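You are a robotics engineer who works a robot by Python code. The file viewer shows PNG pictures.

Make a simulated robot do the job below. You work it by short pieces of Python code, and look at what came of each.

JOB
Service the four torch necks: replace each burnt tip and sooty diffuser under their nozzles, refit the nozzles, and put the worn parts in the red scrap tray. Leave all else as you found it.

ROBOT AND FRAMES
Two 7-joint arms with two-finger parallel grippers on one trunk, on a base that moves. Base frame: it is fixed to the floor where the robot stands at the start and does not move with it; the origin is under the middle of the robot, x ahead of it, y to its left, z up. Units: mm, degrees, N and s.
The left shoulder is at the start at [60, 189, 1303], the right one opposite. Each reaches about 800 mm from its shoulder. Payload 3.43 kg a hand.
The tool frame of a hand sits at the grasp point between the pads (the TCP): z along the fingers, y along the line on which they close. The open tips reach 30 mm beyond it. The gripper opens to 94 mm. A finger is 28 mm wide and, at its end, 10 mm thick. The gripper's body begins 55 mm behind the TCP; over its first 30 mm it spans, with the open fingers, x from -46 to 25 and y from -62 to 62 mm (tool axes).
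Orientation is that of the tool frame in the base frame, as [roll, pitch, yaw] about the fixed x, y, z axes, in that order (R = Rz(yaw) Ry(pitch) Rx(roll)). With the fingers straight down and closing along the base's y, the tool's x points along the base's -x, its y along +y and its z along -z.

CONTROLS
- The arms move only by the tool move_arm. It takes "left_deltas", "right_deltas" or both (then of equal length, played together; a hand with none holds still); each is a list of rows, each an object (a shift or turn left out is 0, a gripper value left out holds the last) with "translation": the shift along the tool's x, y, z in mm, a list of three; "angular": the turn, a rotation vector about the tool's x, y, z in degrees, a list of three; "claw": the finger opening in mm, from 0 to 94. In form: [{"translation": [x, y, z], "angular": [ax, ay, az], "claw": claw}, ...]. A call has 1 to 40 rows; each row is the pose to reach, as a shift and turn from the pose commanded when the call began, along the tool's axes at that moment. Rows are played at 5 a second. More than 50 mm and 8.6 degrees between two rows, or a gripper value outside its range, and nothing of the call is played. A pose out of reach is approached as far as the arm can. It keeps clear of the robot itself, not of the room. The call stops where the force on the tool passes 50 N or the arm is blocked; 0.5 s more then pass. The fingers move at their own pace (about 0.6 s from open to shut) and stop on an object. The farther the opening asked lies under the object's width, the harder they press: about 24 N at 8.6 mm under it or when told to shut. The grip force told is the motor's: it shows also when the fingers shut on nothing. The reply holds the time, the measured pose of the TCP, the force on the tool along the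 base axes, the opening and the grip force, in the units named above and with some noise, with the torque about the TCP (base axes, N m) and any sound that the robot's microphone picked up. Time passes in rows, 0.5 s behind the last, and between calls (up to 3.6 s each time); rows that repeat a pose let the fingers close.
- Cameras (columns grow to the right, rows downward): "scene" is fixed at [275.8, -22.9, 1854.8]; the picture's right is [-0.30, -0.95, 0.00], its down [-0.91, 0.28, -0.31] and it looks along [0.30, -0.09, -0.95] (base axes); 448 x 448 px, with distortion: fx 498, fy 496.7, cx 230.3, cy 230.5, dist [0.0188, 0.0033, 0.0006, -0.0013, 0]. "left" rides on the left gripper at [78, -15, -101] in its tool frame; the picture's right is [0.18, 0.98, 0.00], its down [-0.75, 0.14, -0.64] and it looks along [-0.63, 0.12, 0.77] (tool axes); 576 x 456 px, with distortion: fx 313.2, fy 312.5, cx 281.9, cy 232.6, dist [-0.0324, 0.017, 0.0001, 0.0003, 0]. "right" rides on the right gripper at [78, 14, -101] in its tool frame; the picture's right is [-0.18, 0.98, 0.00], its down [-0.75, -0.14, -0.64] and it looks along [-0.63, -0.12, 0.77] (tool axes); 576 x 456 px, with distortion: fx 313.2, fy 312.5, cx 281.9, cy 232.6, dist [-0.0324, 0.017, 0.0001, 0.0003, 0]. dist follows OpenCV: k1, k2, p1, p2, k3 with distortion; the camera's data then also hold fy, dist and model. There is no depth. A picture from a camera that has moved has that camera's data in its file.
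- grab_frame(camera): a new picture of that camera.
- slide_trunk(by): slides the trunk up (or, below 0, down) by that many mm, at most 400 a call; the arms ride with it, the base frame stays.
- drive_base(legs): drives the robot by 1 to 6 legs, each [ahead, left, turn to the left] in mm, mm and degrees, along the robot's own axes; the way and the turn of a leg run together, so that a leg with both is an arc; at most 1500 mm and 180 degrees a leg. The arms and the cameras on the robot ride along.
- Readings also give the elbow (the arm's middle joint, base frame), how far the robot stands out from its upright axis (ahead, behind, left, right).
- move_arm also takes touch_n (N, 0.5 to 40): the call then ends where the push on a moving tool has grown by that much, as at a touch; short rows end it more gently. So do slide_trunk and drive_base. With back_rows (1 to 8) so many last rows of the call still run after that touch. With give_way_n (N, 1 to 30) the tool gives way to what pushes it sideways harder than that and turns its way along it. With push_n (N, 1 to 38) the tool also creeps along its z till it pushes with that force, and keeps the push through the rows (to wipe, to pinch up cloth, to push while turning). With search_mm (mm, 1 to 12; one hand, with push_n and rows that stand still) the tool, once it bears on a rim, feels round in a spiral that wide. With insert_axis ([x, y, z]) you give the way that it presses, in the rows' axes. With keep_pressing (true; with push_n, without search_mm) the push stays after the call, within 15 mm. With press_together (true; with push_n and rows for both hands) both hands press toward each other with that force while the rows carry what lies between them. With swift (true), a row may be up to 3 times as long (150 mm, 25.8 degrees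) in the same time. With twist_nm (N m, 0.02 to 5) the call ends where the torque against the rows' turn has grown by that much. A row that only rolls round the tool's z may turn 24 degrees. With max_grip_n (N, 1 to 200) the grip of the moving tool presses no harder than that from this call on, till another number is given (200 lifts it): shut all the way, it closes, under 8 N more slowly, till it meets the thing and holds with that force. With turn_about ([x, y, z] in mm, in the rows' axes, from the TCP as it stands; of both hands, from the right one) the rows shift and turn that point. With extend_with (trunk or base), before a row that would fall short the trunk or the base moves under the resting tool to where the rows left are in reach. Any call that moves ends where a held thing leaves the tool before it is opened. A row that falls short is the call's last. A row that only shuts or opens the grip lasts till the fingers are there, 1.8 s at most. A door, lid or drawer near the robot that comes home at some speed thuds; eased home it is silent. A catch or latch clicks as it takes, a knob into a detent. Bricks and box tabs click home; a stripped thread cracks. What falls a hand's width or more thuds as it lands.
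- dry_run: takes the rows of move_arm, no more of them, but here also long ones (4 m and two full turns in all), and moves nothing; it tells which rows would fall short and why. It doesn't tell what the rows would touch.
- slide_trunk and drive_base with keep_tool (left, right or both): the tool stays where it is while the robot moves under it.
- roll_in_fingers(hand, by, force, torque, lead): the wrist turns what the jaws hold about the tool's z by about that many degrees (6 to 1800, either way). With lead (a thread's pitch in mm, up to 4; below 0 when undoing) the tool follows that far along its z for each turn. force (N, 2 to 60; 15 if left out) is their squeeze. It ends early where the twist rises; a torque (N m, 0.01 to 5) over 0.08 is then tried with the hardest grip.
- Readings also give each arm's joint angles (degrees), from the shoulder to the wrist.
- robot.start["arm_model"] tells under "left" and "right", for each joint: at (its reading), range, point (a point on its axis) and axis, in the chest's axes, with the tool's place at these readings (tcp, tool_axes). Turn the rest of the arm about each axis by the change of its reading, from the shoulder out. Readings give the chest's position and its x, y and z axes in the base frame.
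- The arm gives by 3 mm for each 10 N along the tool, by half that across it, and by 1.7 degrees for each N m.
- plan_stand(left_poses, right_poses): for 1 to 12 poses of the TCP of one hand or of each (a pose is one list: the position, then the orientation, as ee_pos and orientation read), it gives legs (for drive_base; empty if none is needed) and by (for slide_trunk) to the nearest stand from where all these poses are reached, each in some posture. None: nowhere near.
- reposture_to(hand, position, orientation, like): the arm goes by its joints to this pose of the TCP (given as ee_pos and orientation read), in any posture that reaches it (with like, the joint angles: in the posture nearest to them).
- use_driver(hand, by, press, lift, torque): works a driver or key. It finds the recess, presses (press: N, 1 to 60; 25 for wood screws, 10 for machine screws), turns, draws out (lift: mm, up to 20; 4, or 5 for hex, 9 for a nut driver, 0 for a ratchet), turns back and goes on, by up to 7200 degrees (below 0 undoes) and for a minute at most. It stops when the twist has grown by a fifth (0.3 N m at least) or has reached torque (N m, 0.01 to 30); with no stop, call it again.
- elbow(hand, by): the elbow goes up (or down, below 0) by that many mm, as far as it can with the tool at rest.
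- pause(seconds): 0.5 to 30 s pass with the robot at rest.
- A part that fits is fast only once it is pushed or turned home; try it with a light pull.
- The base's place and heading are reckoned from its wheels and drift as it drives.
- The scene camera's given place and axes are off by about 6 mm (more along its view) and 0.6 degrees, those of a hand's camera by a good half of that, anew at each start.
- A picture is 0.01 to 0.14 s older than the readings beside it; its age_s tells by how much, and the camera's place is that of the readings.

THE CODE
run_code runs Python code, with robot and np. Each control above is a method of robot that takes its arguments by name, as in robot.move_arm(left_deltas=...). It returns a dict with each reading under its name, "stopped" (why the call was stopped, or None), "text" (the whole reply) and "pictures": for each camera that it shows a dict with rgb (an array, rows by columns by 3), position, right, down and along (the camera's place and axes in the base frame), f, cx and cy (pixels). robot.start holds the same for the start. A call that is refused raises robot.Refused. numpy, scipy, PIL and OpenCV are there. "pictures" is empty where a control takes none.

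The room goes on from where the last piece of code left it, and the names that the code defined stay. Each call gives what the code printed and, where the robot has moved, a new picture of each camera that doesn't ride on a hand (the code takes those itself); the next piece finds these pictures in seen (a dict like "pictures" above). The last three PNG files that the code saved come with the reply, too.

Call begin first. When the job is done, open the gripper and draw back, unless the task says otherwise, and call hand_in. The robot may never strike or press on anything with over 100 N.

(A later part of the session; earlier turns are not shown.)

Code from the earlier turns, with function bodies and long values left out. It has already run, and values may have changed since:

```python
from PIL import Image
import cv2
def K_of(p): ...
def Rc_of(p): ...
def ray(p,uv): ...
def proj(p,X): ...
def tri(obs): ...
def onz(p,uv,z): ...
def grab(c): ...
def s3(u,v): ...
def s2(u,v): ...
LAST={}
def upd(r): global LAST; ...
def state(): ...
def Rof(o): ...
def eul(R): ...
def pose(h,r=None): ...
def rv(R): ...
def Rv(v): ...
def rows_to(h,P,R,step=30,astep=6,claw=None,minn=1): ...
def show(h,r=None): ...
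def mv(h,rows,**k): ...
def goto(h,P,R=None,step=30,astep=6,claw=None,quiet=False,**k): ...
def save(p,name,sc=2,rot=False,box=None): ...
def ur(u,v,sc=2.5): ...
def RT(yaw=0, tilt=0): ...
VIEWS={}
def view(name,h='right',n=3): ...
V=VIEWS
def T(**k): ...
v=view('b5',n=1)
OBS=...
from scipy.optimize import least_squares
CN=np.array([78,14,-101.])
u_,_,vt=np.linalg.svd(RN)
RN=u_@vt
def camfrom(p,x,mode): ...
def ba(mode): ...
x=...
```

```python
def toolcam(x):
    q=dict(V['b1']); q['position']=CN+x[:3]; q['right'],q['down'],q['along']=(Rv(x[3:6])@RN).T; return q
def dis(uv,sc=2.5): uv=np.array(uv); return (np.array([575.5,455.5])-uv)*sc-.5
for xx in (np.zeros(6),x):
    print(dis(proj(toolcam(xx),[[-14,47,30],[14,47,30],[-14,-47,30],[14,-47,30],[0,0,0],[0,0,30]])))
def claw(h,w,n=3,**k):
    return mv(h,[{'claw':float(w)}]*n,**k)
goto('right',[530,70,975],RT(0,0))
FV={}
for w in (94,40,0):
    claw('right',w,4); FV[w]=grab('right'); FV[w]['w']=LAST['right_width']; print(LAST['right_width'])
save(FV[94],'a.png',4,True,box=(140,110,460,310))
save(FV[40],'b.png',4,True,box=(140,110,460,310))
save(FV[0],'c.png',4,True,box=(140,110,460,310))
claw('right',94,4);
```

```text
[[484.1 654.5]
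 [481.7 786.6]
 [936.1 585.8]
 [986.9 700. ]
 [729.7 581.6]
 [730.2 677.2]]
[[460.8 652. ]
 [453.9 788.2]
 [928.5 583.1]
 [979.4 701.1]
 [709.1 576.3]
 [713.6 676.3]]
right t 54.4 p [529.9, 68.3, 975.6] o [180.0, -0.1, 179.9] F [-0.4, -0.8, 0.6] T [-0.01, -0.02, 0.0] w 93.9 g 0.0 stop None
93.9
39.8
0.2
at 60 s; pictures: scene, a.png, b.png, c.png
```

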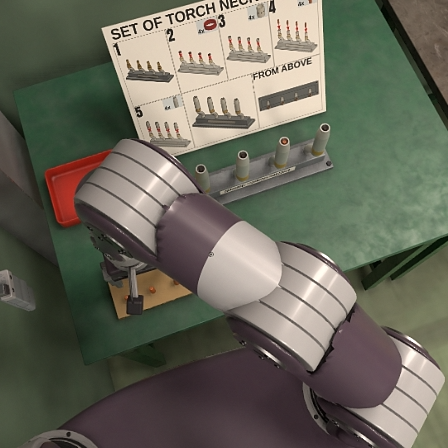

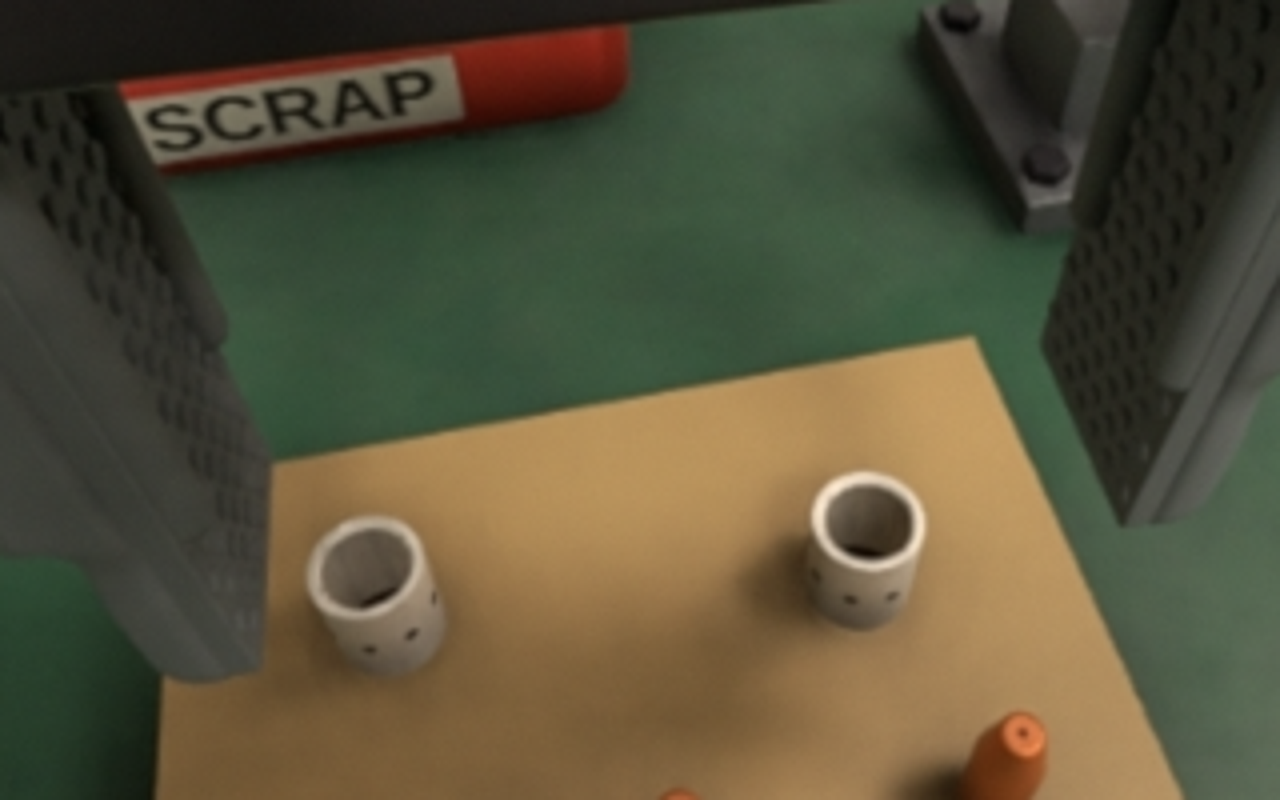

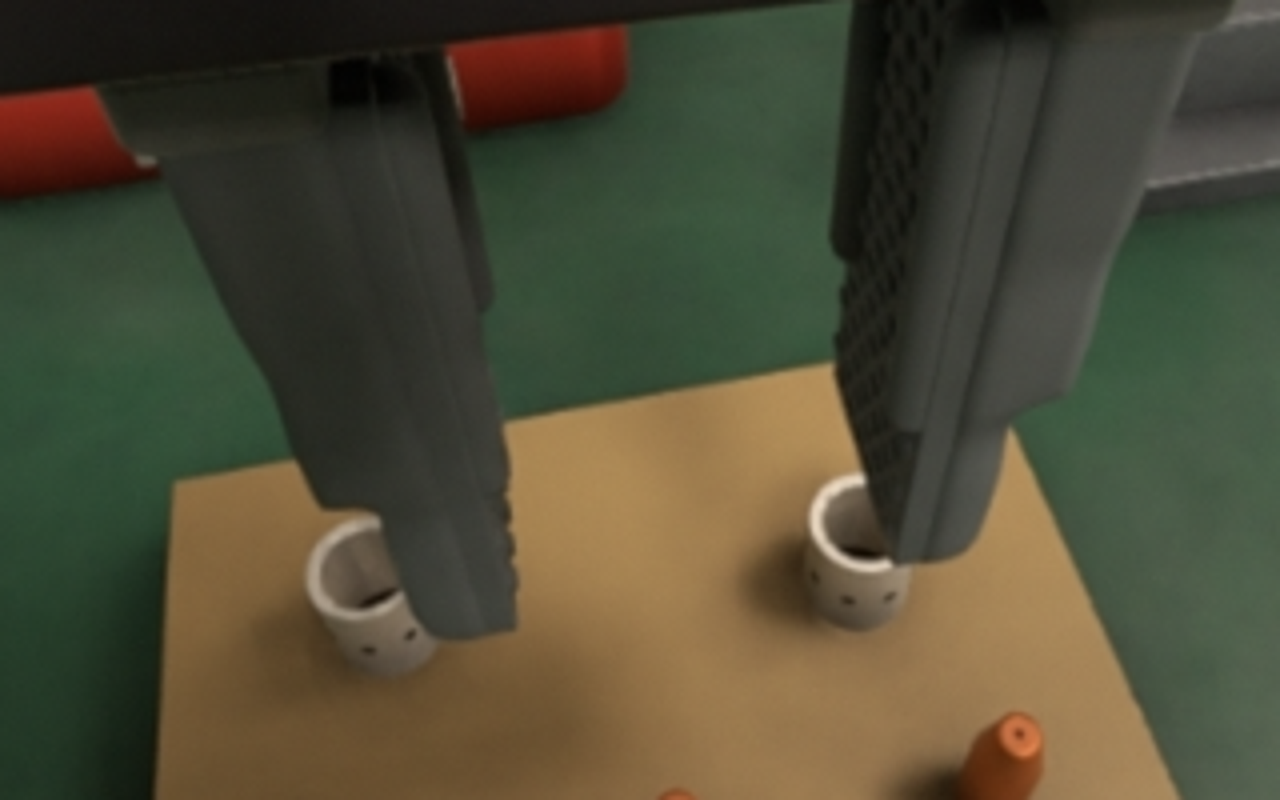

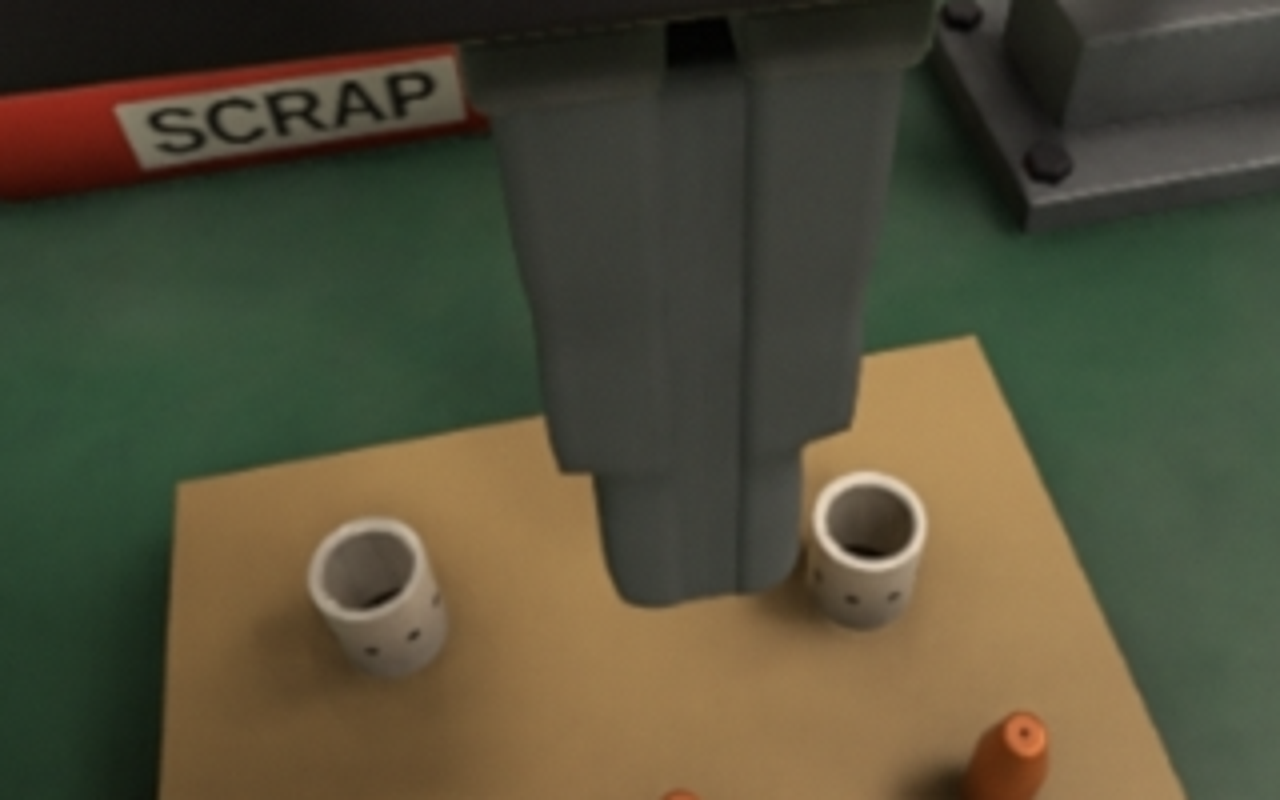

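```python
goto('right',[535,70,965],RT(0,0))
for i,(a) in enumerate((-50,50,50)):
    rows=[{'angular':[0,0,a*k/4]} for k in range(1,5)]
    mv('right',rows); v=view('r%d'%i,n=1); save(v,'abc'[i]+'.png',2.5,True); print(LAST['right_joint angles'],LAST['right_ee_pos'],LAST['right_orientation'])
```

```text
right t 60.7 p [533.8, 70.4, 964.5] o [180.0, 0.2, 179.9] F [0.0, -0.7, 0.4] T [-0.03, 0.02, 0.01] w 93.7 g 0.0 stop None
[-39.1, 51.7, 18.3, 97.4, -0.9, 12.3, -10.0] [533.7, 71.1, 964.0] [-179.8, 0.2, -130.1]
[-39.0, 51.3, 19.3, 96.5, -0.9, 13.0, 39.9] [533.7, 71.7, 964.0] [-179.9, 0.1, 180.0]
[-38.9, 50.9, 20.0, 95.7, -0.6, 13.4, 89.4] [534.8, 71.2, 964.0] [-179.8, 0.0, 130.1]
at 66 s; pictures: scene, a.png, b.png, c.png
```

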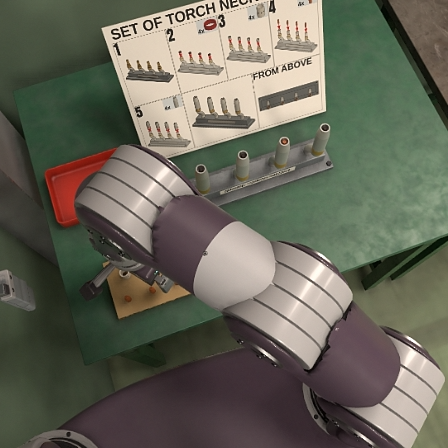

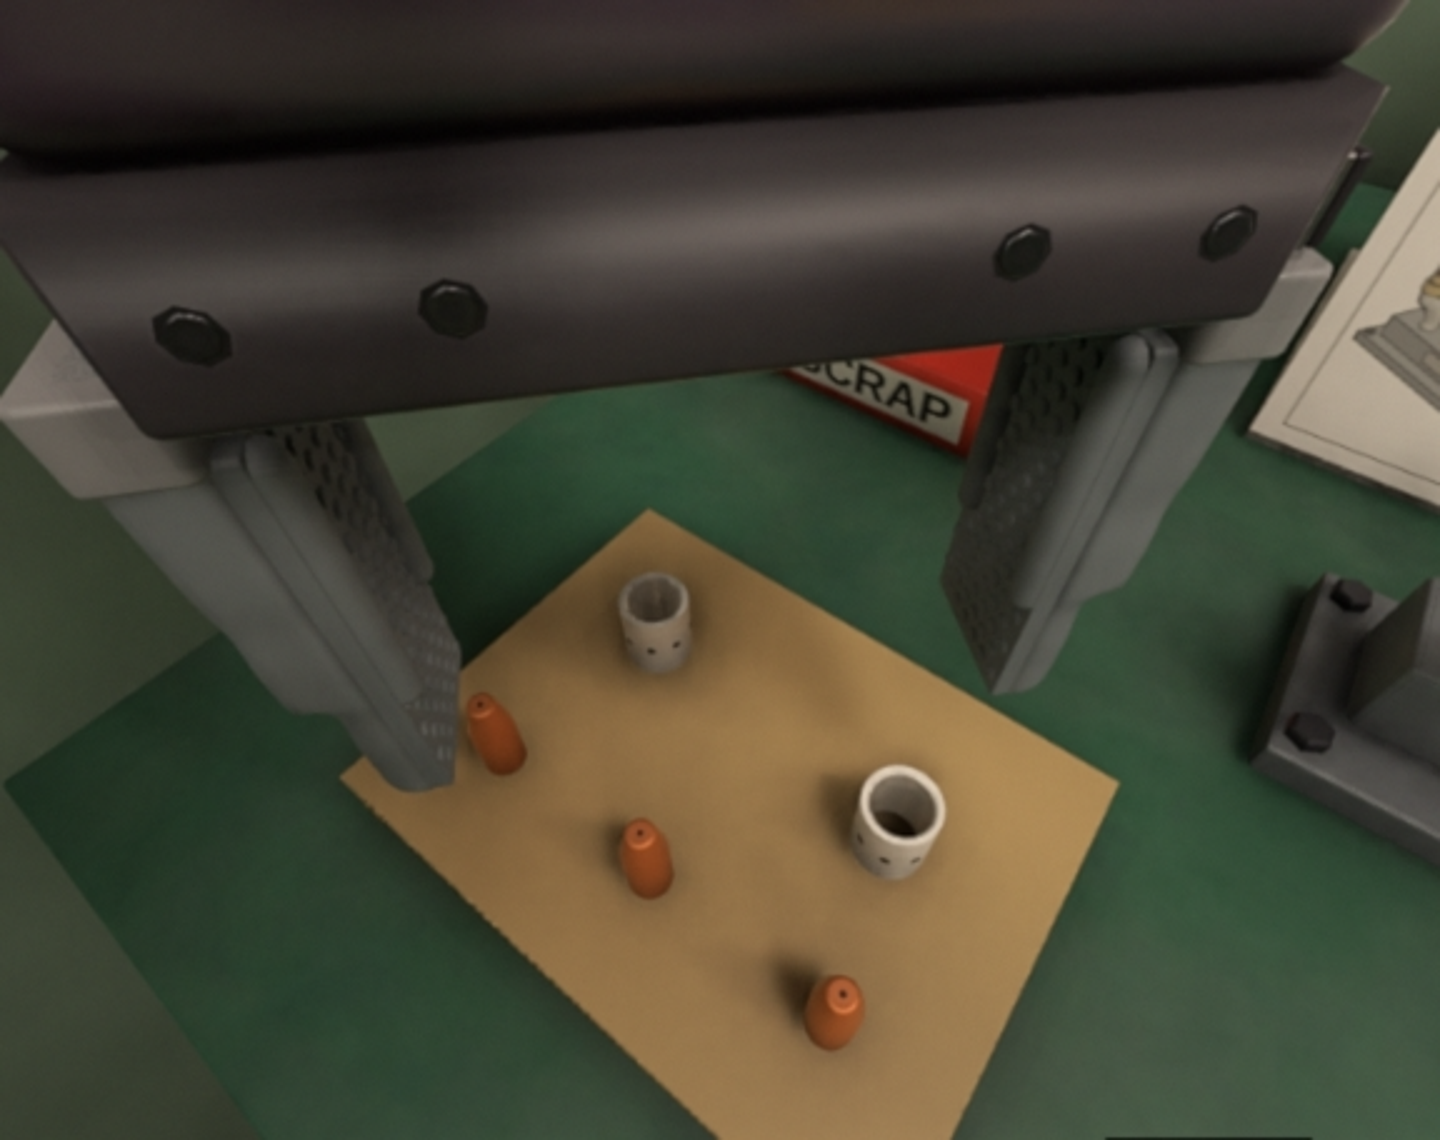

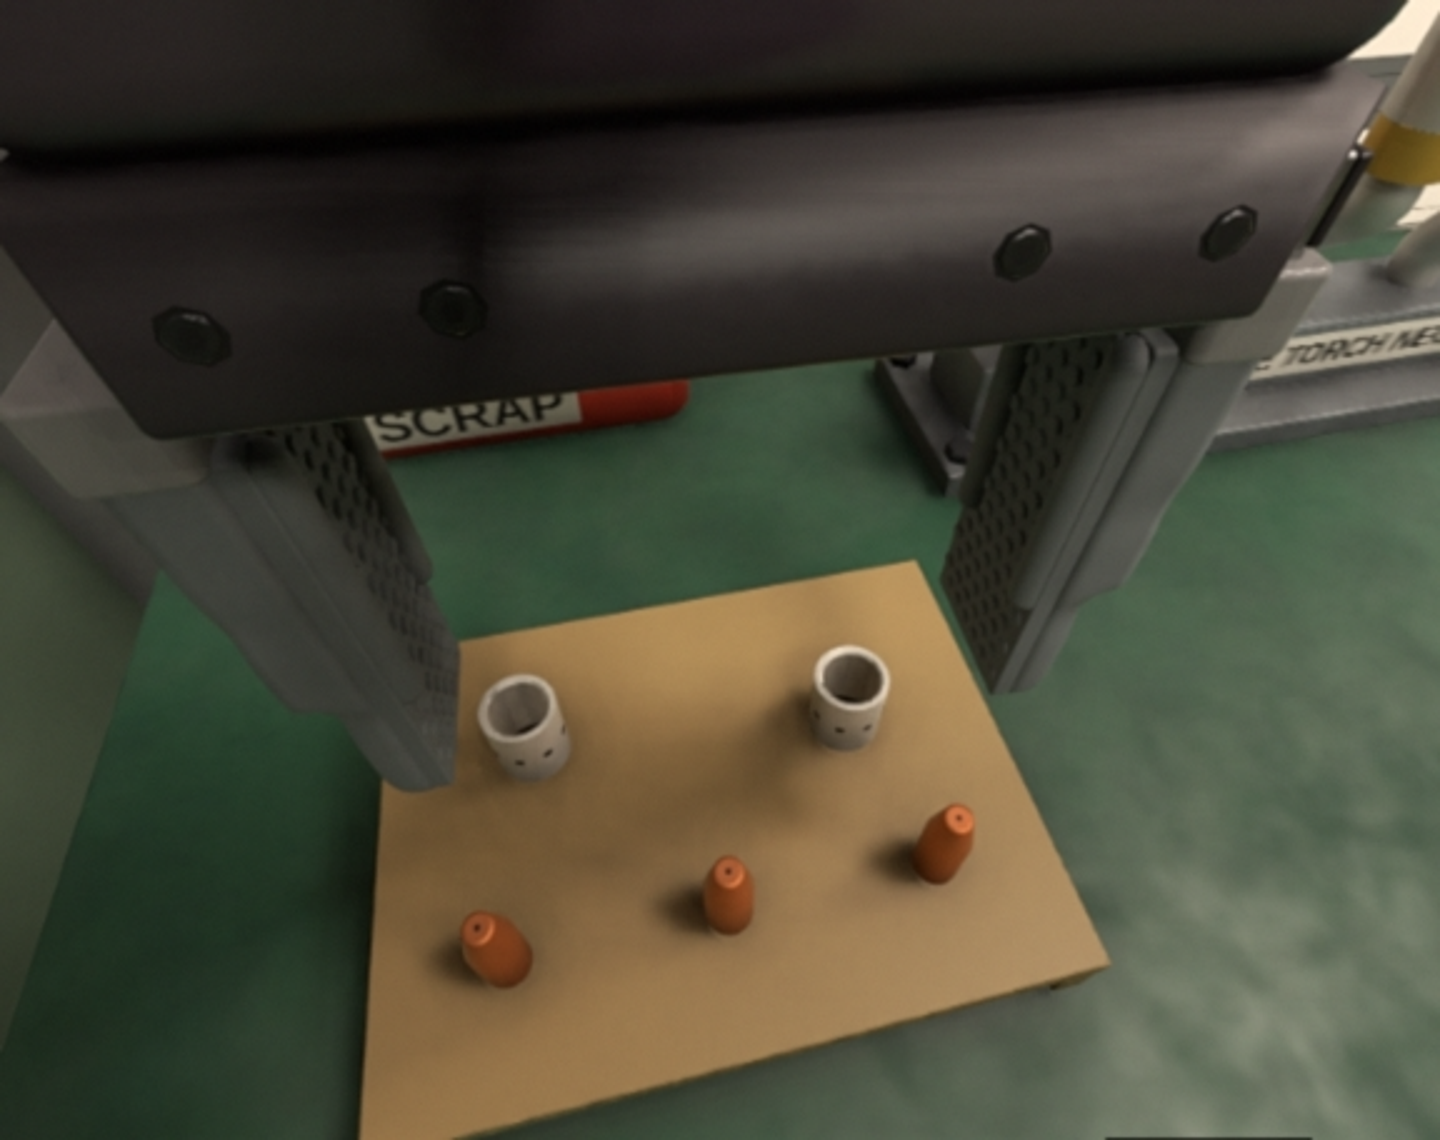

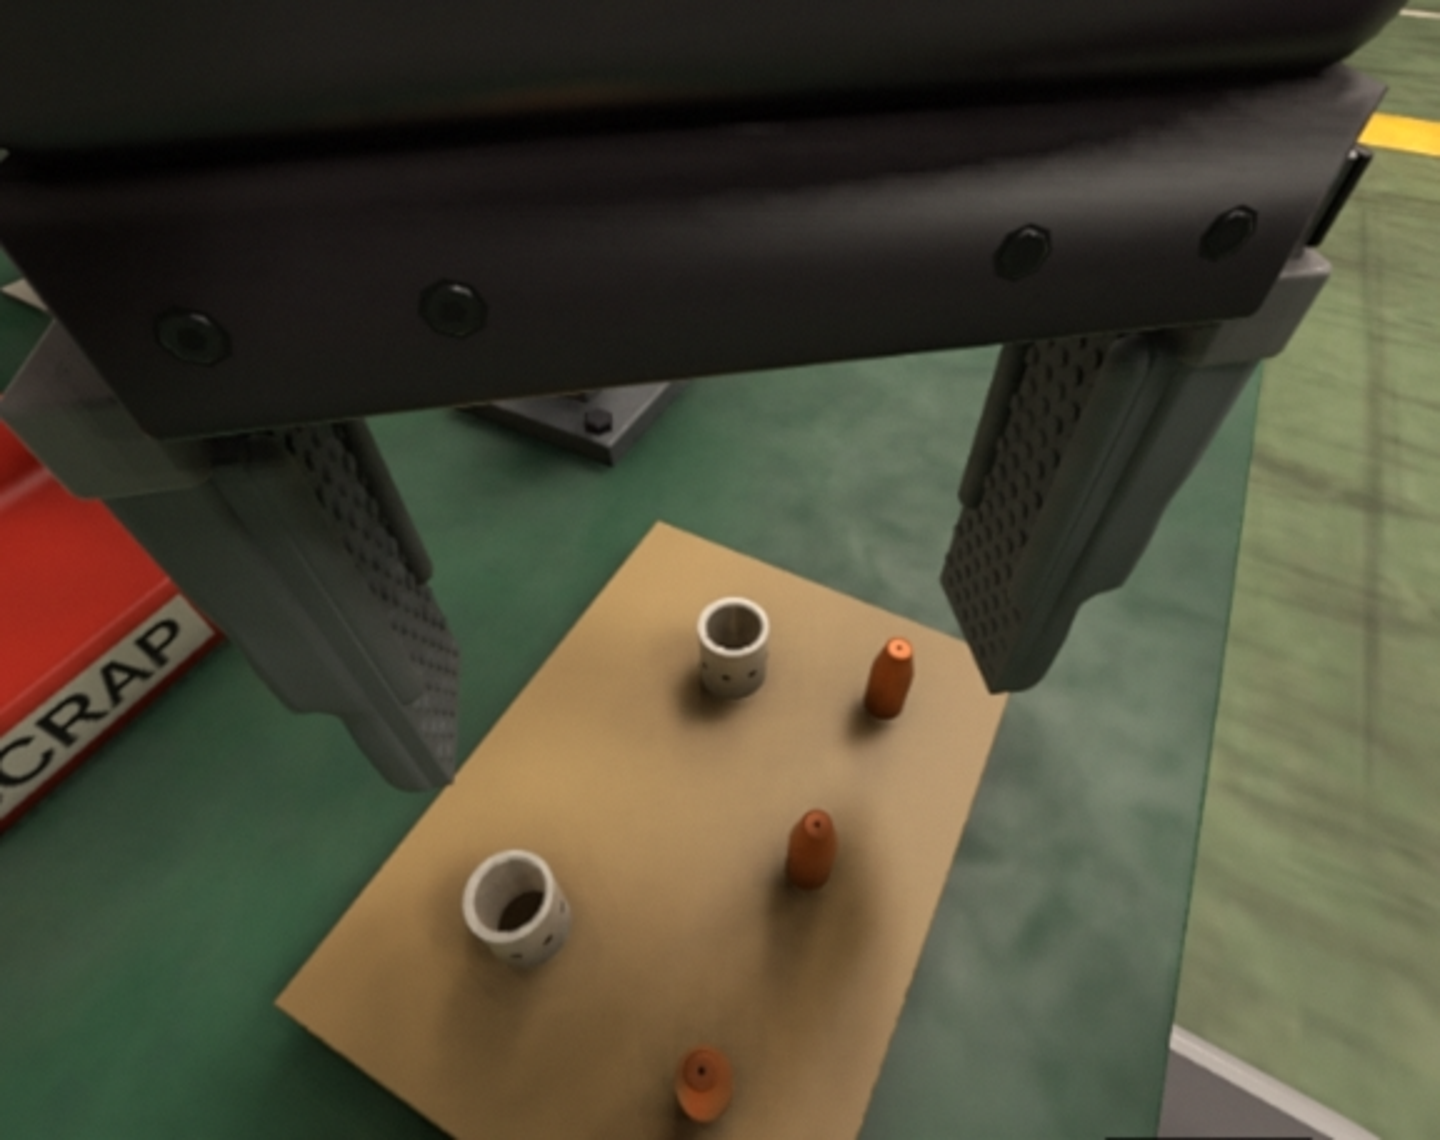

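```python
OBS['t1'].update(r0=(843,994),r1=(959,818),r2=(899,647.5))
OBS['t2'].update(r0=(640,833),r1=(728,871.5),r2=(817,824))
OBS['t3'].update(r0=(480,704.5),r1=(477,928),r2=(701.5,1070.5))
OBS['dA'].update(r0=(902,802),r1=(851,676),r2=(733.5,625))
OBS['dB'].update(r0=(654,598),r1=(518,708),r2=(509,895))
OBS['cNR'].update(r1=(1110,964))
OBS['cNL'].update(r0=(340,777))
OBS['cFR'].update(r0=(1120,783),r1=(916,560),r2=(659,520))
OBS['cFL'].update(r0=(649,508),r2=(275,1002))
OBS['bNL'].update(r0=(1310,731),r2=(598,419))
OBS['bFL'].update(r0=(1351,594))
def uz(U,V_): return (459.5-(U+.5)/4,309.5-(V_+.5)/4)
FO=[(1,1,93.9,uz(262,668)),(-1,1,93.9,uz(272,462)),(1,-1,93.9,uz(1126,526)),(-1,-1,93.9,uz(1042,345)),(1,1,39.8,uz(516,627)),(1,-1,39.8,uz(896,563)),(-1,-1,39.8,uz(836,372))]
def ba2(usef=True):
    names=list(OBS); vn=list(V)
    X0=[tri([(V[n],ur(*uv)) for n,uv in OBS[k].items()])[0] for k in names]
    nv=len(vn)
    def tp(p,d): return p['tcp']+d[:3], Rv(d[3:])@p['R']
    def res(x):
        D=x[9:9+6*nv].reshape(-1,6); X=x[9+6*nv:].reshape(-1,3)
        cams={};pri=[]
        for j,n in enumerate(vn):
            p=V[n];t,R=tp(p,D[j]);q=dict(p);q['tcp']=t;q['R']=R
            cams[n]=camfrom(q,x,'tcp')
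            pri+=list(D[j,:3]/0.8)+list(D[j,3:]/0.18)
            pri+=list((t+R@CN-p['position'])/0.8)+list(rv(R@RN@Rc_of(p).T)/0.18)
        out=[]
        for i,k in enumerate(names):
            for n,uv in OBS[k].items():
                out+=list((proj(cams[n],X[i])-np.array(ur(*uv)))/0.35)
        fo=[]
        tc=toolcam(x)
        for sx,sy,w,uv in FO: fo+=list((proj(tc,[sx*x[6],sy*(w/2+x[7]),30+x[8]])-uv)/0.6*usef)
        res.parts=(np.array(out)*.35,np.array(fo)*.6)
        return np.r_[out,fo,pri,x[:3]/3.5,x[3:6]/0.35,(x[6]-13.5)/1,x[7]/1,x[8]/0.7]
    s=least_squares(res,np.r_[np.zeros(6),13.5,0,0,np.zeros(6*nv),np.ravel(X0)],loss='soft_l1',f_scale=2,max_nfev=30)
    res(s.x)
    print(s.x[:9].round(2).tolist(),'rms',np.sqrt(np.mean(res.parts[0]**2)),res.parts[1])
    cov=np.linalg.inv(s.jac.T@s.jac);print(np.sqrt(np.diag(cov))[:9].round(2).tolist())
    D=s.x[9:9+6*nv].reshape(-1,6)
    for j,n in enumerate(vn):
        p=V[n];t,R=tp(p,D[j]);print(n,D[j].round(2).tolist(),(t+R@CN-p['position']).round(2).tolist())
    return s.x[:6],dict(zip(names,s.x[9+6*nv:].reshape(-1,3)))
xa,Pa=ba2(False)
XC,PT=ba2(True)
for k in PT: print(k,PT[k],Pa[k])
```

```text
[-1.88, -4.14, 4.23, -0.31, -0.1, -0.48, 13.5, -0.0, -0.0] rms 1.0406280074912855 [-0. -0. -0. -0.  0. -0.  0. -0. -0. -0.  0. -0.  0. -0.]
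[0.53, 0.44, 1.46, 0.08, 0.09, 0.14, 1.0, 1.0, 0.7]
f1 [0.49, 1.23, -0.84, 0.03, 0.05, 0.16] [-0.14, -0.16, -0.32]
f2 [-0.14, -0.75, 0.86, 0.01, 0.06, -0.11] [0.05, 0.15, -0.28]
f3 [0.01, 0.11, 0.72, -0.15, 0.09, -0.03] [-0.72, 0.14, -1.04]
f4 [0.19, -0.42, 1.35, -0.1, -0.01, 0.01] [-0.08, -0.39, -0.43]
b1 [0.12, 0.53, 0.5, -0.04, 0.13, -0.05] [0.01, -1.06, 0.65]
b2 [-1.04, -1.27, 0.24, -0.12, 0.16, 0.12] [0.59, 0.57, -0.41]
b3 [0.26, -0.05, 1.12, -0.03, -0.03, 0.05] [-1.22, 0.06, 0.29]
b4 [0.8, 0.48, 0.25, 0.09, -0.1, 0.07] [-0.63, 0.17, 0.18]
b5 [0.71, -0.2, 1.04, 0.0, -0.07, -0.22] [-0.23, 0.05, -0.38]
r0 [0.14, 0.37, -0.57, -0.03, 0.01, -0.08] [-0.37, 0.51, -0.46]
r1 [1.24, -0.2, -0.17, 0.0, 0.03, -0.11] [-0.87, -0.08, -0.9]
r2 [1.16, 0.64, -0.29, 0.02, -0.05, -0.01] [-0.28, -0.59, -0.74]
[-1.79, -3.51, 5.51, -0.31, -0.09, -0.4, 13.38, 1.13, -0.29] rms 1.0419465372848067 [ 0.3 -0.2  0.2  0.7  0.6  0.2 -0.3  0.1 -0.1 -0.   0.4 -0.3 -0.2 -0.8]
[0.45, 0.3, 0.81, 0.08, 0.09, 0.11, 0.15, 0.2, 0.65]
f1 [0.29, 1.14, -0.92, 0.01, 0.08, 0.15] [-0.29, -0.2, -0.35]
f2 [0.01, -0.73, 0.9, 0.02, 0.05, -0.1] [0.18, 0.16, -0.25]
f3 [-0.33, 0.08, 0.61, -0.16, 0.13, -0.03] [-1.0, 0.14, -1.14]
f4 [0.23, -0.54, 1.3, -0.11, -0.0, 0.01] [-0.03, -0.49, -0.48]
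b1 [0.26, 0.47, 0.55, -0.04, 0.12, -0.05] [0.13, -1.13, 0.67]
b2 [-0.62, -0.93, 0.3, -0.1, 0.13, 0.12] [0.96, 0.88, -0.4]
b3 [-0.21, 0.12, 1.14, -0.02, -0.01, 0.06] [-1.67, 0.21, 0.32]
b4 [1.15, 0.38, 0.22, 0.08, -0.13, 0.07] [-0.34, 0.07, 0.13]
b5 [0.5, -0.37, 1.02, -0.01, -0.06, -0.23] [-0.43, -0.08, -0.38]
r0 [0.53, 0.53, -0.51, -0.01, -0.02, -0.08] [-0.03, 0.66, -0.44]
r1 [1.29, -0.29, -0.14, -0.01, 0.02, -0.11] [-0.82, -0.15, -0.88]
r2 [0.79, 0.65, -0.27, 0.02, -0.03, -0.01] [-0.62, -0.58, -0.71]
t1 [512.9  24.4 896.9] [513.   24.  898.2]
t2 [510.9  74.4 897. ] [510.9  74.  898.3]
t3 [508.9 124.4 897.2] [508.8 123.9 898.4]
dA [553.6  36.  892.3] [553.7  35.6 893.5]
dB [559.9 117.5 891.8] [559.9 117.  893. ]
cNR [484.5  -7.  868.5] [484.7  -7.6 869.8]
cNL [478.  153.8 868.5] [477.9 153.3 869.7]
cFR [603.9  -2.1 869.6] [604.   -2.5 870.9]
cFL [597.6 157.7 869.9] [597.5 157.3 871.1]
n1 [ 659.2  -79.5 1039.7] [ 659.1  -79.8 1041.2]
n2 [ 660.3 -159.7 1043.1] [ 660.4 -160.  1044.5]
n3 [ 663.6 -239.5 1042.7] [ 663.8 -239.8 1044.1]
n4 [ 666.3 -319.8 1043. ] [ 666.6 -320.  1044.5]
bNR [ 667.8 -361.2  865.1] [ 668.2 -361.4  866.7]
bNL [655.4 -37.9 864.7] [655.5 -38.2 866. ]
bFL [715.1 -35.3 864.3] [715.2 -35.5 865.6]
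at 66 s; pictures: none, as the robot has not moved
```

```python
for k in OBS:
    for n,uv in OBS[k].items():
        e=proj(camfrom(V[n],XC,'cam'),PT[k])-np.array(ur(*uv))
        if np.linalg.norm(e)>2.2: print(k,n,e)
```

```text
t1 b1 [-2.4  0.9]
t1 b2 [-1.1  2.2]
t1 b3 [-2.6 -0.1]
t2 b1 [-2.3  0.7]
t2 b3 [-2.8 -0.4]
t2 r1 [-0.3 -2.2]
t3 b3 [-3.6 -1. ]
t3 r1 [-0.6 -2.3]
t3 r2 [-2.7 -0.9]
dB b3 [-2.5 -0.2]
dB r2 [-2.2 -0.9]
cNR b1 [-2.7  0.9]
cNR b2 [-0.5  2.8]
cNL b2 [11.6 -3.6]
cFL b3 [-2.5 -1.2]
cFL r2 [-2.6 -0.9]
n1 f3 [-2.8 -1.9]
n2 f3 [-2.  -2.2]
n3 f3 [-1.8 -1.6]
bFL f3 [-2.1 -1.1]
at 66 s; pictures: none, as the robot has not moved
```

```python
del OBS['cNL']['b2']
CN=np.mean([p['R'].T@(p['position']-p['tcp']) for p in V.values()],0);print(CN)
XC,PT=ba2(True)
for k in PT: print(k,PT[k])
TC=toolcam(XC)
def fix(p): return camfrom(p,XC,'cam')
def overlay(p,circs,name,sc=4,box=(140,110,460,310),cam=None):
    cam=cam or fix(p)
    im=Image.fromarray(p['rgb']).crop(box); im=im.resize((im.width*sc,im.height*sc),Image.BICUBIC); a=np.array(im)
    th=np.linspace(0,2*np.pi,48,endpoint=False)
    for c in circs:
        C,r=np.array(c[0],float),c[1]; col=c[2] if len(c)>2 else (0,255,255)
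        pts=proj(cam,C+r*np.c_[np.cos(th),np.sin(th),0*th])
        for q in pts:
            u=int(round((q[0]+.5-box[0])*sc-.5));v=int(round((q[1]+.5-box[1])*sc-.5))
            cv2.circle(a,(u,v),1,col,-1)
    Image.fromarray(a).rotate(180).save(name)
zb=869.5
cs=[]
for k in('t1','t2','t3'): cs+=[(PT[k],2.8),([*PT[k][:2],zb],5),([*PT[k][:2],zb+18],5)]
for k in('dA','dB'): cs+=[(PT[k],10),(PT[k],7.5),([*PT[k][:2],zb],10)]
overlay(V['b5'],cs,'a.png',5,box=(160,60,420,220))
cs=[]
for k in('n2','n3'): cs+=[(PT[k],9),([*PT[k][:2],1020],13),([*PT[k][:2],963],13),([*PT[k][:2],951],13)]
overlay(V['f1'],cs,'b.png',6,box=(220,140,410,300))
```

```text
[  77.6   14.6 -101.7]
[-1.61, -3.98, 6.23, -0.29, -0.06, -0.39, 13.35, 1.08, -0.39] rms 0.18194156036653414 [ 0.3 -0.2  0.2  0.7  0.5  0.2 -0.4  0.1 -0.2 -0.   0.3 -0.3 -0.2 -0.9]
[0.45, 0.3, 0.82, 0.08, 0.09, 0.11, 0.15, 0.2, 0.67]
f1 [0.2, 0.85, -1.32, 0.02, 0.06, 0.17] [-0.18, 0.02, -0.05]
f2 [0.04, -1.05, 0.5, 0.04, 0.06, -0.09] [-0.01, 0.41, 0.02]
f3 [-0.46, 0.01, 0.34, -0.17, 0.09, -0.02] [-0.53, 0.11, -0.78]
f4 [0.09, -0.78, 0.94, -0.1, -0.03, 0.02] [0.14, -0.21, -0.19]
b1 [0.11, 0.25, 0.17, -0.04, 0.12, 0.02] [0.23, -0.83, 0.97]
b2 [-0.63, -1.15, -0.16, -0.06, 0.11, 0.03] [0.4, 1.18, -0.23]
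b3 [-0.31, 0.09, 0.91, -0.04, -0.02, 0.07] [-1.15, 0.07, 0.74]
b4 [1.0, 0.16, -0.06, 0.1, -0.16, 0.07] [-0.02, 0.36, 0.39]
b5 [0.48, -0.59, 0.57, -0.0, -0.06, -0.19] [-0.56, 0.17, -0.08]
r0 [0.44, 0.24, -0.79, -0.01, 0.01, -0.05] [-0.22, 0.97, -0.01]
r1 [1.15, -0.51, -0.48, 0.01, 0.0, -0.09] [-0.64, 0.14, -0.56]
r2 [0.65, 0.55, -0.54, 0.02, -0.06, 0.0] [-0.16, -0.59, -0.33]
t1 [512.8  24.3 896.6]
t2 [510.8  74.2 896.6]
t3 [508.8 124.2 896.7]
dA [553.5  35.8 891.9]
dB [559.9 117.3 891.3]
cNR [484.5  -7.1 868.4]
cNL [477.6 153.  868.8]
cFR [603.9  -2.4 869.1]
cFL [597.7 157.5 869.3]
n1 [ 659.3  -79.7 1039.2]
n2 [ 660.4 -159.9 1042.6]
n3 [ 663.6 -239.7 1042.3]
n4 [ 666.3 -320.  1042.7]
bNR [ 667.8 -361.5  864.8]
bNL [655.4 -38.2 864.1]
bFL [715.1 -35.5 863.8]
at 66 s; pictures: a.png, b.png
```

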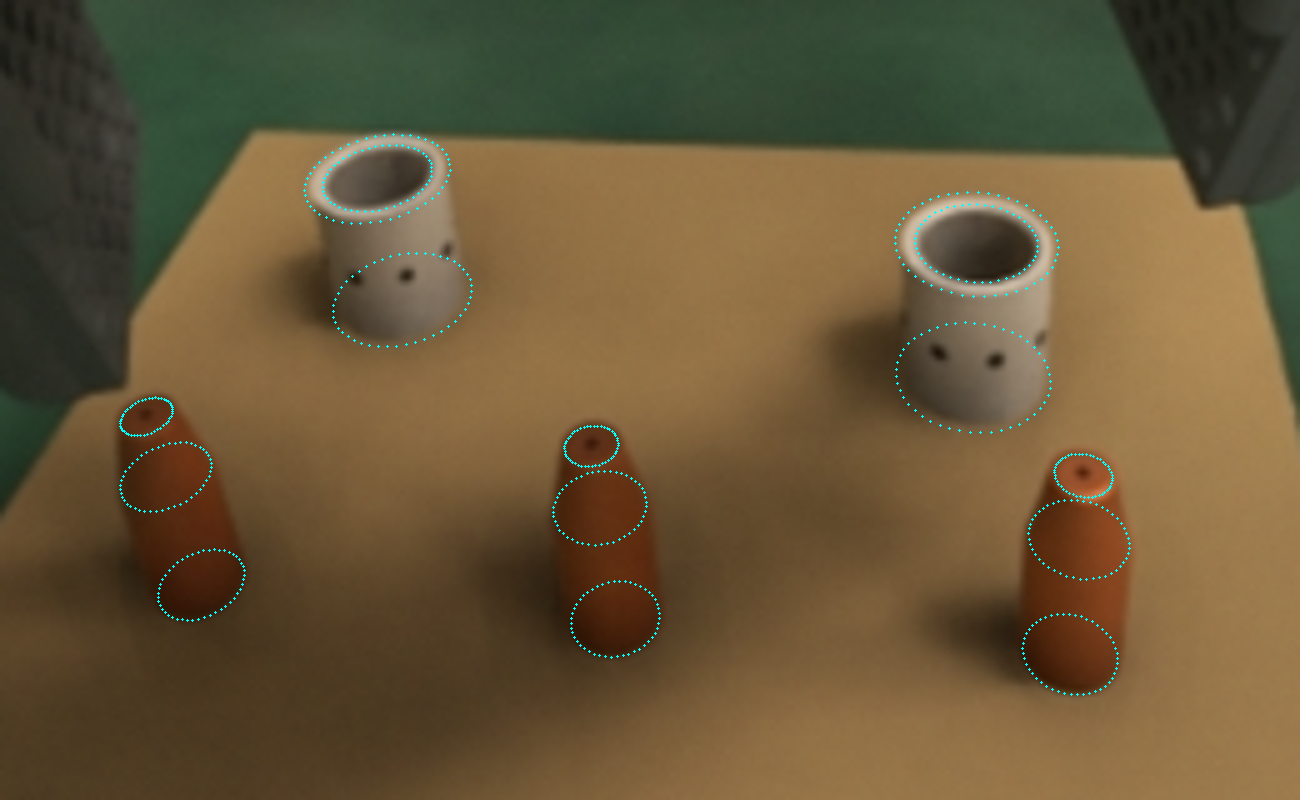

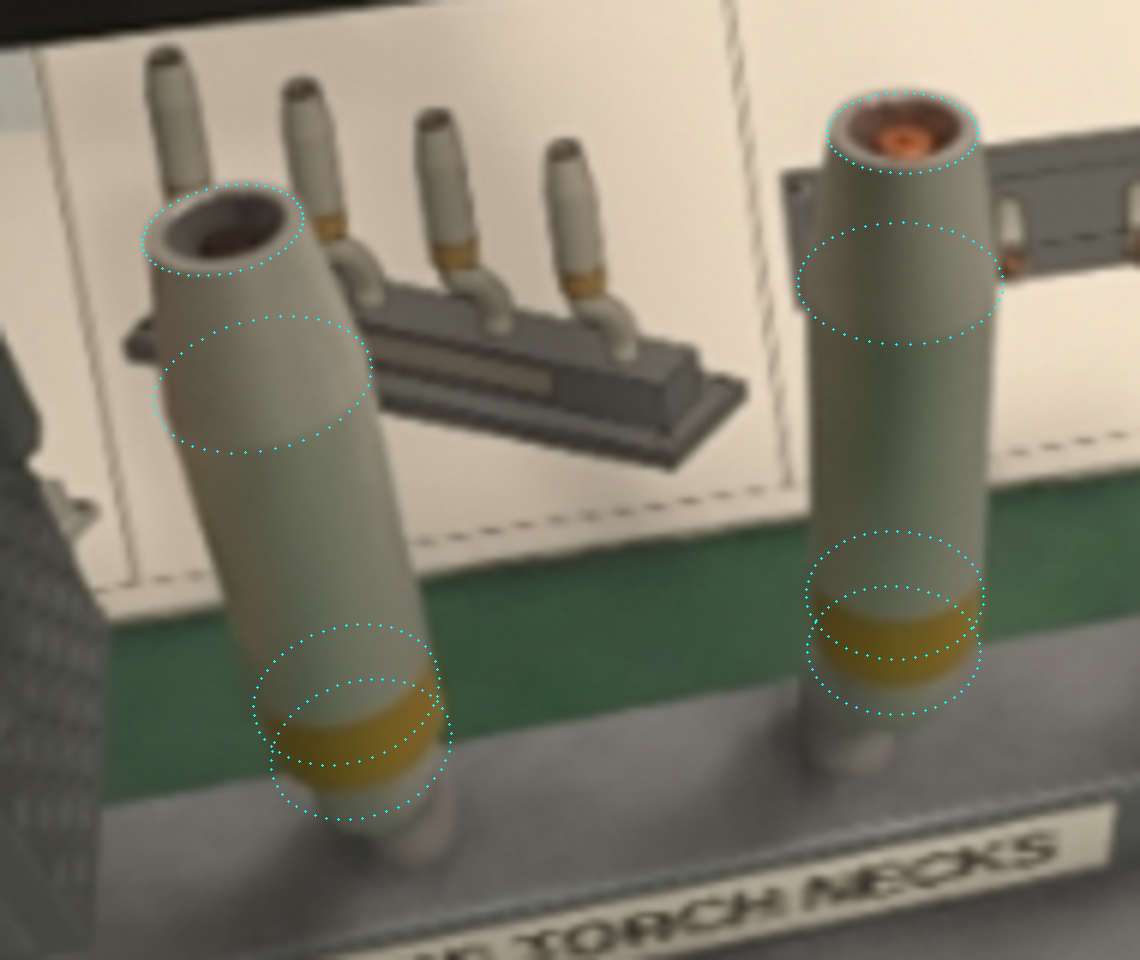

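```python
from scipy.ndimage import map_coordinates, gaussian_filter
def frame_of(ax):
    ax=np.array(ax,float);ax/=np.linalg.norm(ax);e1=np.cross([0,1,0],ax);e1/=np.linalg.norm(e1);return e1,np.cross(ax,e1),ax
def model_pts(cam,C,ax,model):
    # model: ('rim',r,h,a0,a1) angles measured from the side facing the camera; ('side',r0,h0,r1,h1[,sides])
    e1,e2,a=frame_of(ax); C=np.array(C,float); d=np.array(cam['position'])-C
    ph=np.arctan2(d@e2,d@e1); rho=np.hypot(d@e1,d@e2); hz=d@a
    P=[];Q=[]
    for m in model:
        if m[0]=='rim':
            n=max(4,int(abs(m[4]-m[3])/10))
            for t in np.radians(np.linspace(m[3],m[4],n,endpoint=abs(m[4]-m[3])<359))+ph:
                u=np.cos(t)*e1+np.sin(t)*e2; w=-np.sin(t)*e1+np.cos(t)*e2
                P.append(C+m[2]*a+m[1]*u);Q.append(P[-1]+.1*w)
        else:
            _,r0,h0,r1,h1=m[:5];k=(r1-r0)/(h1-h0)
            t0=np.arccos(np.clip((r0+k*(hz-h0))/rho,-1,1))
            for s in (m[5] if len(m)>5 else (1,-1)):
                u=np.cos(ph+s*t0)*e1+np.sin(ph+s*t0)*e2
                for f in np.linspace(0,1,max(4,int(abs(h1-h0)/1.5))):
                    P.append(C+(h0+f*(h1-h0))*a+(r0+f*(r1-r0))*u);Q.append(P[-1]+.1*(a+k*u))
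    return np.array(P),np.array(Q)
def edge_find(img,p,nrm,rng):
    s=np.arange(-rng-1,rng+1.01,.25)
    xy=p[:,None,:]+s[None,:,None]*nrm[:,None,:]
    prof=np.stack([map_coordinates(img[...,c],[xy[...,1],xy[...,0]],order=3,mode='nearest') for c in range(3)],-1)
    g=np.linalg.norm(prof[:,4:]-prof[:,:-4],axis=-1); ss=s[2:-2]
    gw=g*np.exp(-0.5*(ss/(rng*1.0))**2)
    i=np.clip(gw.argmax(1),1,len(ss)-2); ar=np.arange(len(p))
    for _ in range(3):
        i=np.clip(i+(g[ar,i+1]>g[ar,i])*1-((g[ar,i-1]>g[ar,i])&(g[ar,i+1]<=g[ar,i]))*1,1,len(ss)-2)
    a,b,c=g[ar,i-1],g[ar,i],g[ar,i+1]; den=a-2*b+c
    off=np.where(den<-1e-6,0.5*(a-c)/np.minimum(den,-1e-6),0).clip(-1,1)
    ok=(i>1)&(i<len(ss)-2)&(b>2.5)
    return ss[i]+.25*off,np.where(ok,np.minimum(b/10,1),0)
def fitm(cams,imgs,fn,x0,sig,rngs=(4,2.5,1.5,1.5)):
    # fn(x)->(C,ax,model)
    x0=np.array(x0,float);x=x0.copy();imgs=[gaussian_filter(i.astype(float),(.6,.6,0)) for i in imgs]
    for rng in rngs:
        tg=[]
        for cam,img in zip(cams,imgs):
            P,Q=model_pts(cam,*fn(x));p=proj(cam,P);t=proj(cam,Q)-p;t/=np.linalg.norm(t,axis=1)[:,None];n=np.c_[t[:,1],-t[:,0]]
            o,w=edge_find(img,p,n,rng);tg.append((p+o[:,None]*n,n,w))
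        def res(y):
            out=[]
            for cam,(e,n,w) in zip(cams,tg):
                out+=list(((proj(cam,model_pts(cam,*fn(y))[0])-e)*n).sum(1)*w/0.4)
            return np.r_[out,(y-x0)/np.array(sig)]
        s=least_squares(res,x,loss='cauchy',f_scale=1.5);x=s.x
    return x,np.median(np.abs(s.fun[:-len(x)]))*.4
def drawm(p,cam,items,name,sc=6,box=None,size=(170,140)):
    pts=[proj(cam,model_pts(cam,*it)[0]) for it in items]
    if box is None:
        c=np.vstack(pts);c=(c.min(0)+c.max(0))/2;box=(int(c[0]-size[0]/2),int(c[1]-size[1]/2),int(c[0]+size[0]/2),int(c[1]+size[1]/2))
    im=Image.fromarray(p['rgb']).crop(box); a=np.array(im.resize((im.width*sc,im.height*sc),Image.BICUBIC))
    for pp,col in zip(pts,[(0,255,255),(255,0,255),(255,255,0),(0,255,0)]*3):
        for q in pp: cv2.circle(a,(int(round((q[0]+.5-box[0])*sc-.5)),int(round((q[1]+.5-box[1])*sc-.5))),1,col,-1)
    im=Image.fromarray(a).rotate(180)
    if name: im.save(name)
    return im
def noz_model(x,full=True):
    ro,ri,R,hc,hb=x
    return [('rim',ro,0,100,260),('rim',ri,0,0,360),('side',ro+(R-ro)*.1,-hc*.1,R-(R-ro)*.1,-hc*.9),('side',R,-hc-2,R,-hb+4),('rim',R,-hb,-60,60)]
UP=[0,0,1]
for k,vs in (('n2',['f1','f2','f3','f4']),('n3',['f1','f2','f3'])):
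    fn=lambda x:(x[:3],[x[3],x[4],1],noz_model(x[5:]))
    x,e=fitm([fix(V[n]) for n in vs],[V[n]['rgb'] for n in vs],fn,[*PT[k],0,0,9,7,12.5,22,72],[2,2,2,.03,.03,1,1,1,3,3])
    print(k,x.round(3).tolist(),e)
drawm(V['f1'],fix(V['f1']),[fn(x)],'a.png')
NK={1:np.array([657.4,-79.8]),2:np.array([660.4,-159.8]),3:np.array([663.4,-239.8]),4:np.array([666.4,-319.8])}
goto('right',[540,70,1110],RT(0,0))
goto('right',[*NK[1],1100],RT(0,0))
goto('right',[*NK[1],1085],RT(0,0),claw=50)
v=view('o1',n=1);save(v,'b.png',2.5,True)
```

```text
Traceback (most recent call last):
  File "code18", line 68, in <module>
    x,e=fitm([fix(V[n]) for n in vs],[V[n]['rgb'] for n in vs],fn,[*PT[k],0,0,9,7,12.5,22,72],[2,2,2,.03,.03,1,1,1,3,3])
        ~~~~^^^^^^^^^^^^^^^^^^^^^^^^^^^^^^^^^^^^^^^^^^^^^^^^^^^^^^^^^^^^^^^^^^^^^^^^^^^^^^^^^^^^^^^^^^^^^^^^^^^^^^^^^^^^
  File "code18", line 50, in fitm
    s=least_squares(res,x,loss='cauchy',f_scale=1.5);x=s.x
  File "code18", line 48, in res
    out+=list(((proj(cam,model_pts(cam,*fn(y))[0])-e)*n).sum(1)*w/0.4)
                ~~~~~~~~~~~~~~~~~~~~~~~~~~~~~~~~~~^~
ValueError: operands could not be broadcast together with shapes (146,2) (144,2)
at 66 s; pictures: none, as the robot has not moved
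```

```python
def model_pts(cam,C,ax,model):
    e1,e2,a=frame_of(ax); C=np.array(C,float); d=np.array(cam['position'])-C
    ph=np.arctan2(d@e2,d@e1); rho=np.hypot(d@e1,d@e2); hz=d@a
    P=[];Q=[]
    for m in model:
        if m[0]=='rim':
            n=max(4,int(abs(m[4]-m[3])/10))
            t=(np.radians(np.linspace(m[3],m[4],n,endpoint=abs(m[4]-m[3])<359))+ph)[:,None]
            u=np.cos(t)*e1+np.sin(t)*e2; w=-np.sin(t)*e1+np.cos(t)*e2
            P.append(C+m[2]*a+m[1]*u);Q.append(P[-1]+.1*w)
        else:
            _,r0,h0,r1,h1=m[:5];k=(r1-r0)/(h1-h0)
            t0=np.arccos(np.clip((r0+k*(hz-h0))/rho,-1,1))
            for s in (m[5] if len(m)>5 else (1,-1)):
                u=np.cos(ph+s*t0)*e1+np.sin(ph+s*t0)*e2
                f=np.linspace(0,1,m[6] if len(m)>6 else 14)[:,None]
                P.append(C+(h0+f*(h1-h0))*a+(r0+f*(r1-r0))*u);Q.append(P[-1]+.1*(a+k*u))
    return np.vstack(P),np.vstack(Q)
for k,vs in (('n2',['f1','f2','f3','f4']),('n3',['f1','f2','f3'])):
    fn=lambda x:(x[:3],[x[3],x[4],1],noz_model(x[5:]))
    x,e=fitm([fix(V[n]) for n in vs],[V[n]['rgb'] for n in vs],fn,[*PT[k],0,0,9,7,12.5,22,72],[2,2,2,.03,.03,1,1,1,3,3])
    print(k,x.round(3).tolist(),e)
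drawm(V['f1'],fix(V['f1']),[fn(x)],'a.png')
NK={1:np.array([657.4,-79.8]),2:np.array([660.4,-159.8]),3:np.array([663.4,-239.8]),4:np.array([666.4,-319.8])}
goto('right',[540,70,1110],RT(0,0))
goto('right',[*NK[1],1100],RT(0,0))
goto('right',[*NK[1],1085],RT(0,0),claw=50)
v=view('o1',n=1);save(v,'b.png',2.5,True)
```

```text
n2 [660.445, -160.189, 1042.716, -0.007, -0.003, 8.743, 6.696, 12.428, 21.381, 73.5] 0.4246669528910726
n3 [664.132, -239.953, 1042.493, -0.006, 0.002, 8.659, 6.787, 12.356, 17.866, 73.481] 0.2894200235073128
right t 68.3 p [538.9, 67.7, 1109.1] o [179.8, 0.7, -179.7] F [0.3, 0.2, -0.5] T [-0.01, 0.01, 0.02] w 93.7 g 0.0 stop None
right t 70.1 p [655.7, -80.7, 1097.2] o [179.9, -0.2, 179.8] F [0.4, 0.0, -0.7] T [0.04, -0.02, 0.0] w 93.7 g 0.1 stop None
right t 71.0 p [657.8, -79.3, 1087.1] o [-180.0, -0.2, 179.9] F [0.1, -0.4, -0.3] T [0.02, 0.01, -0.01] w 50.4 g 0.1 stop None
at 72 s; pictures: scene, a.png, b.png
```

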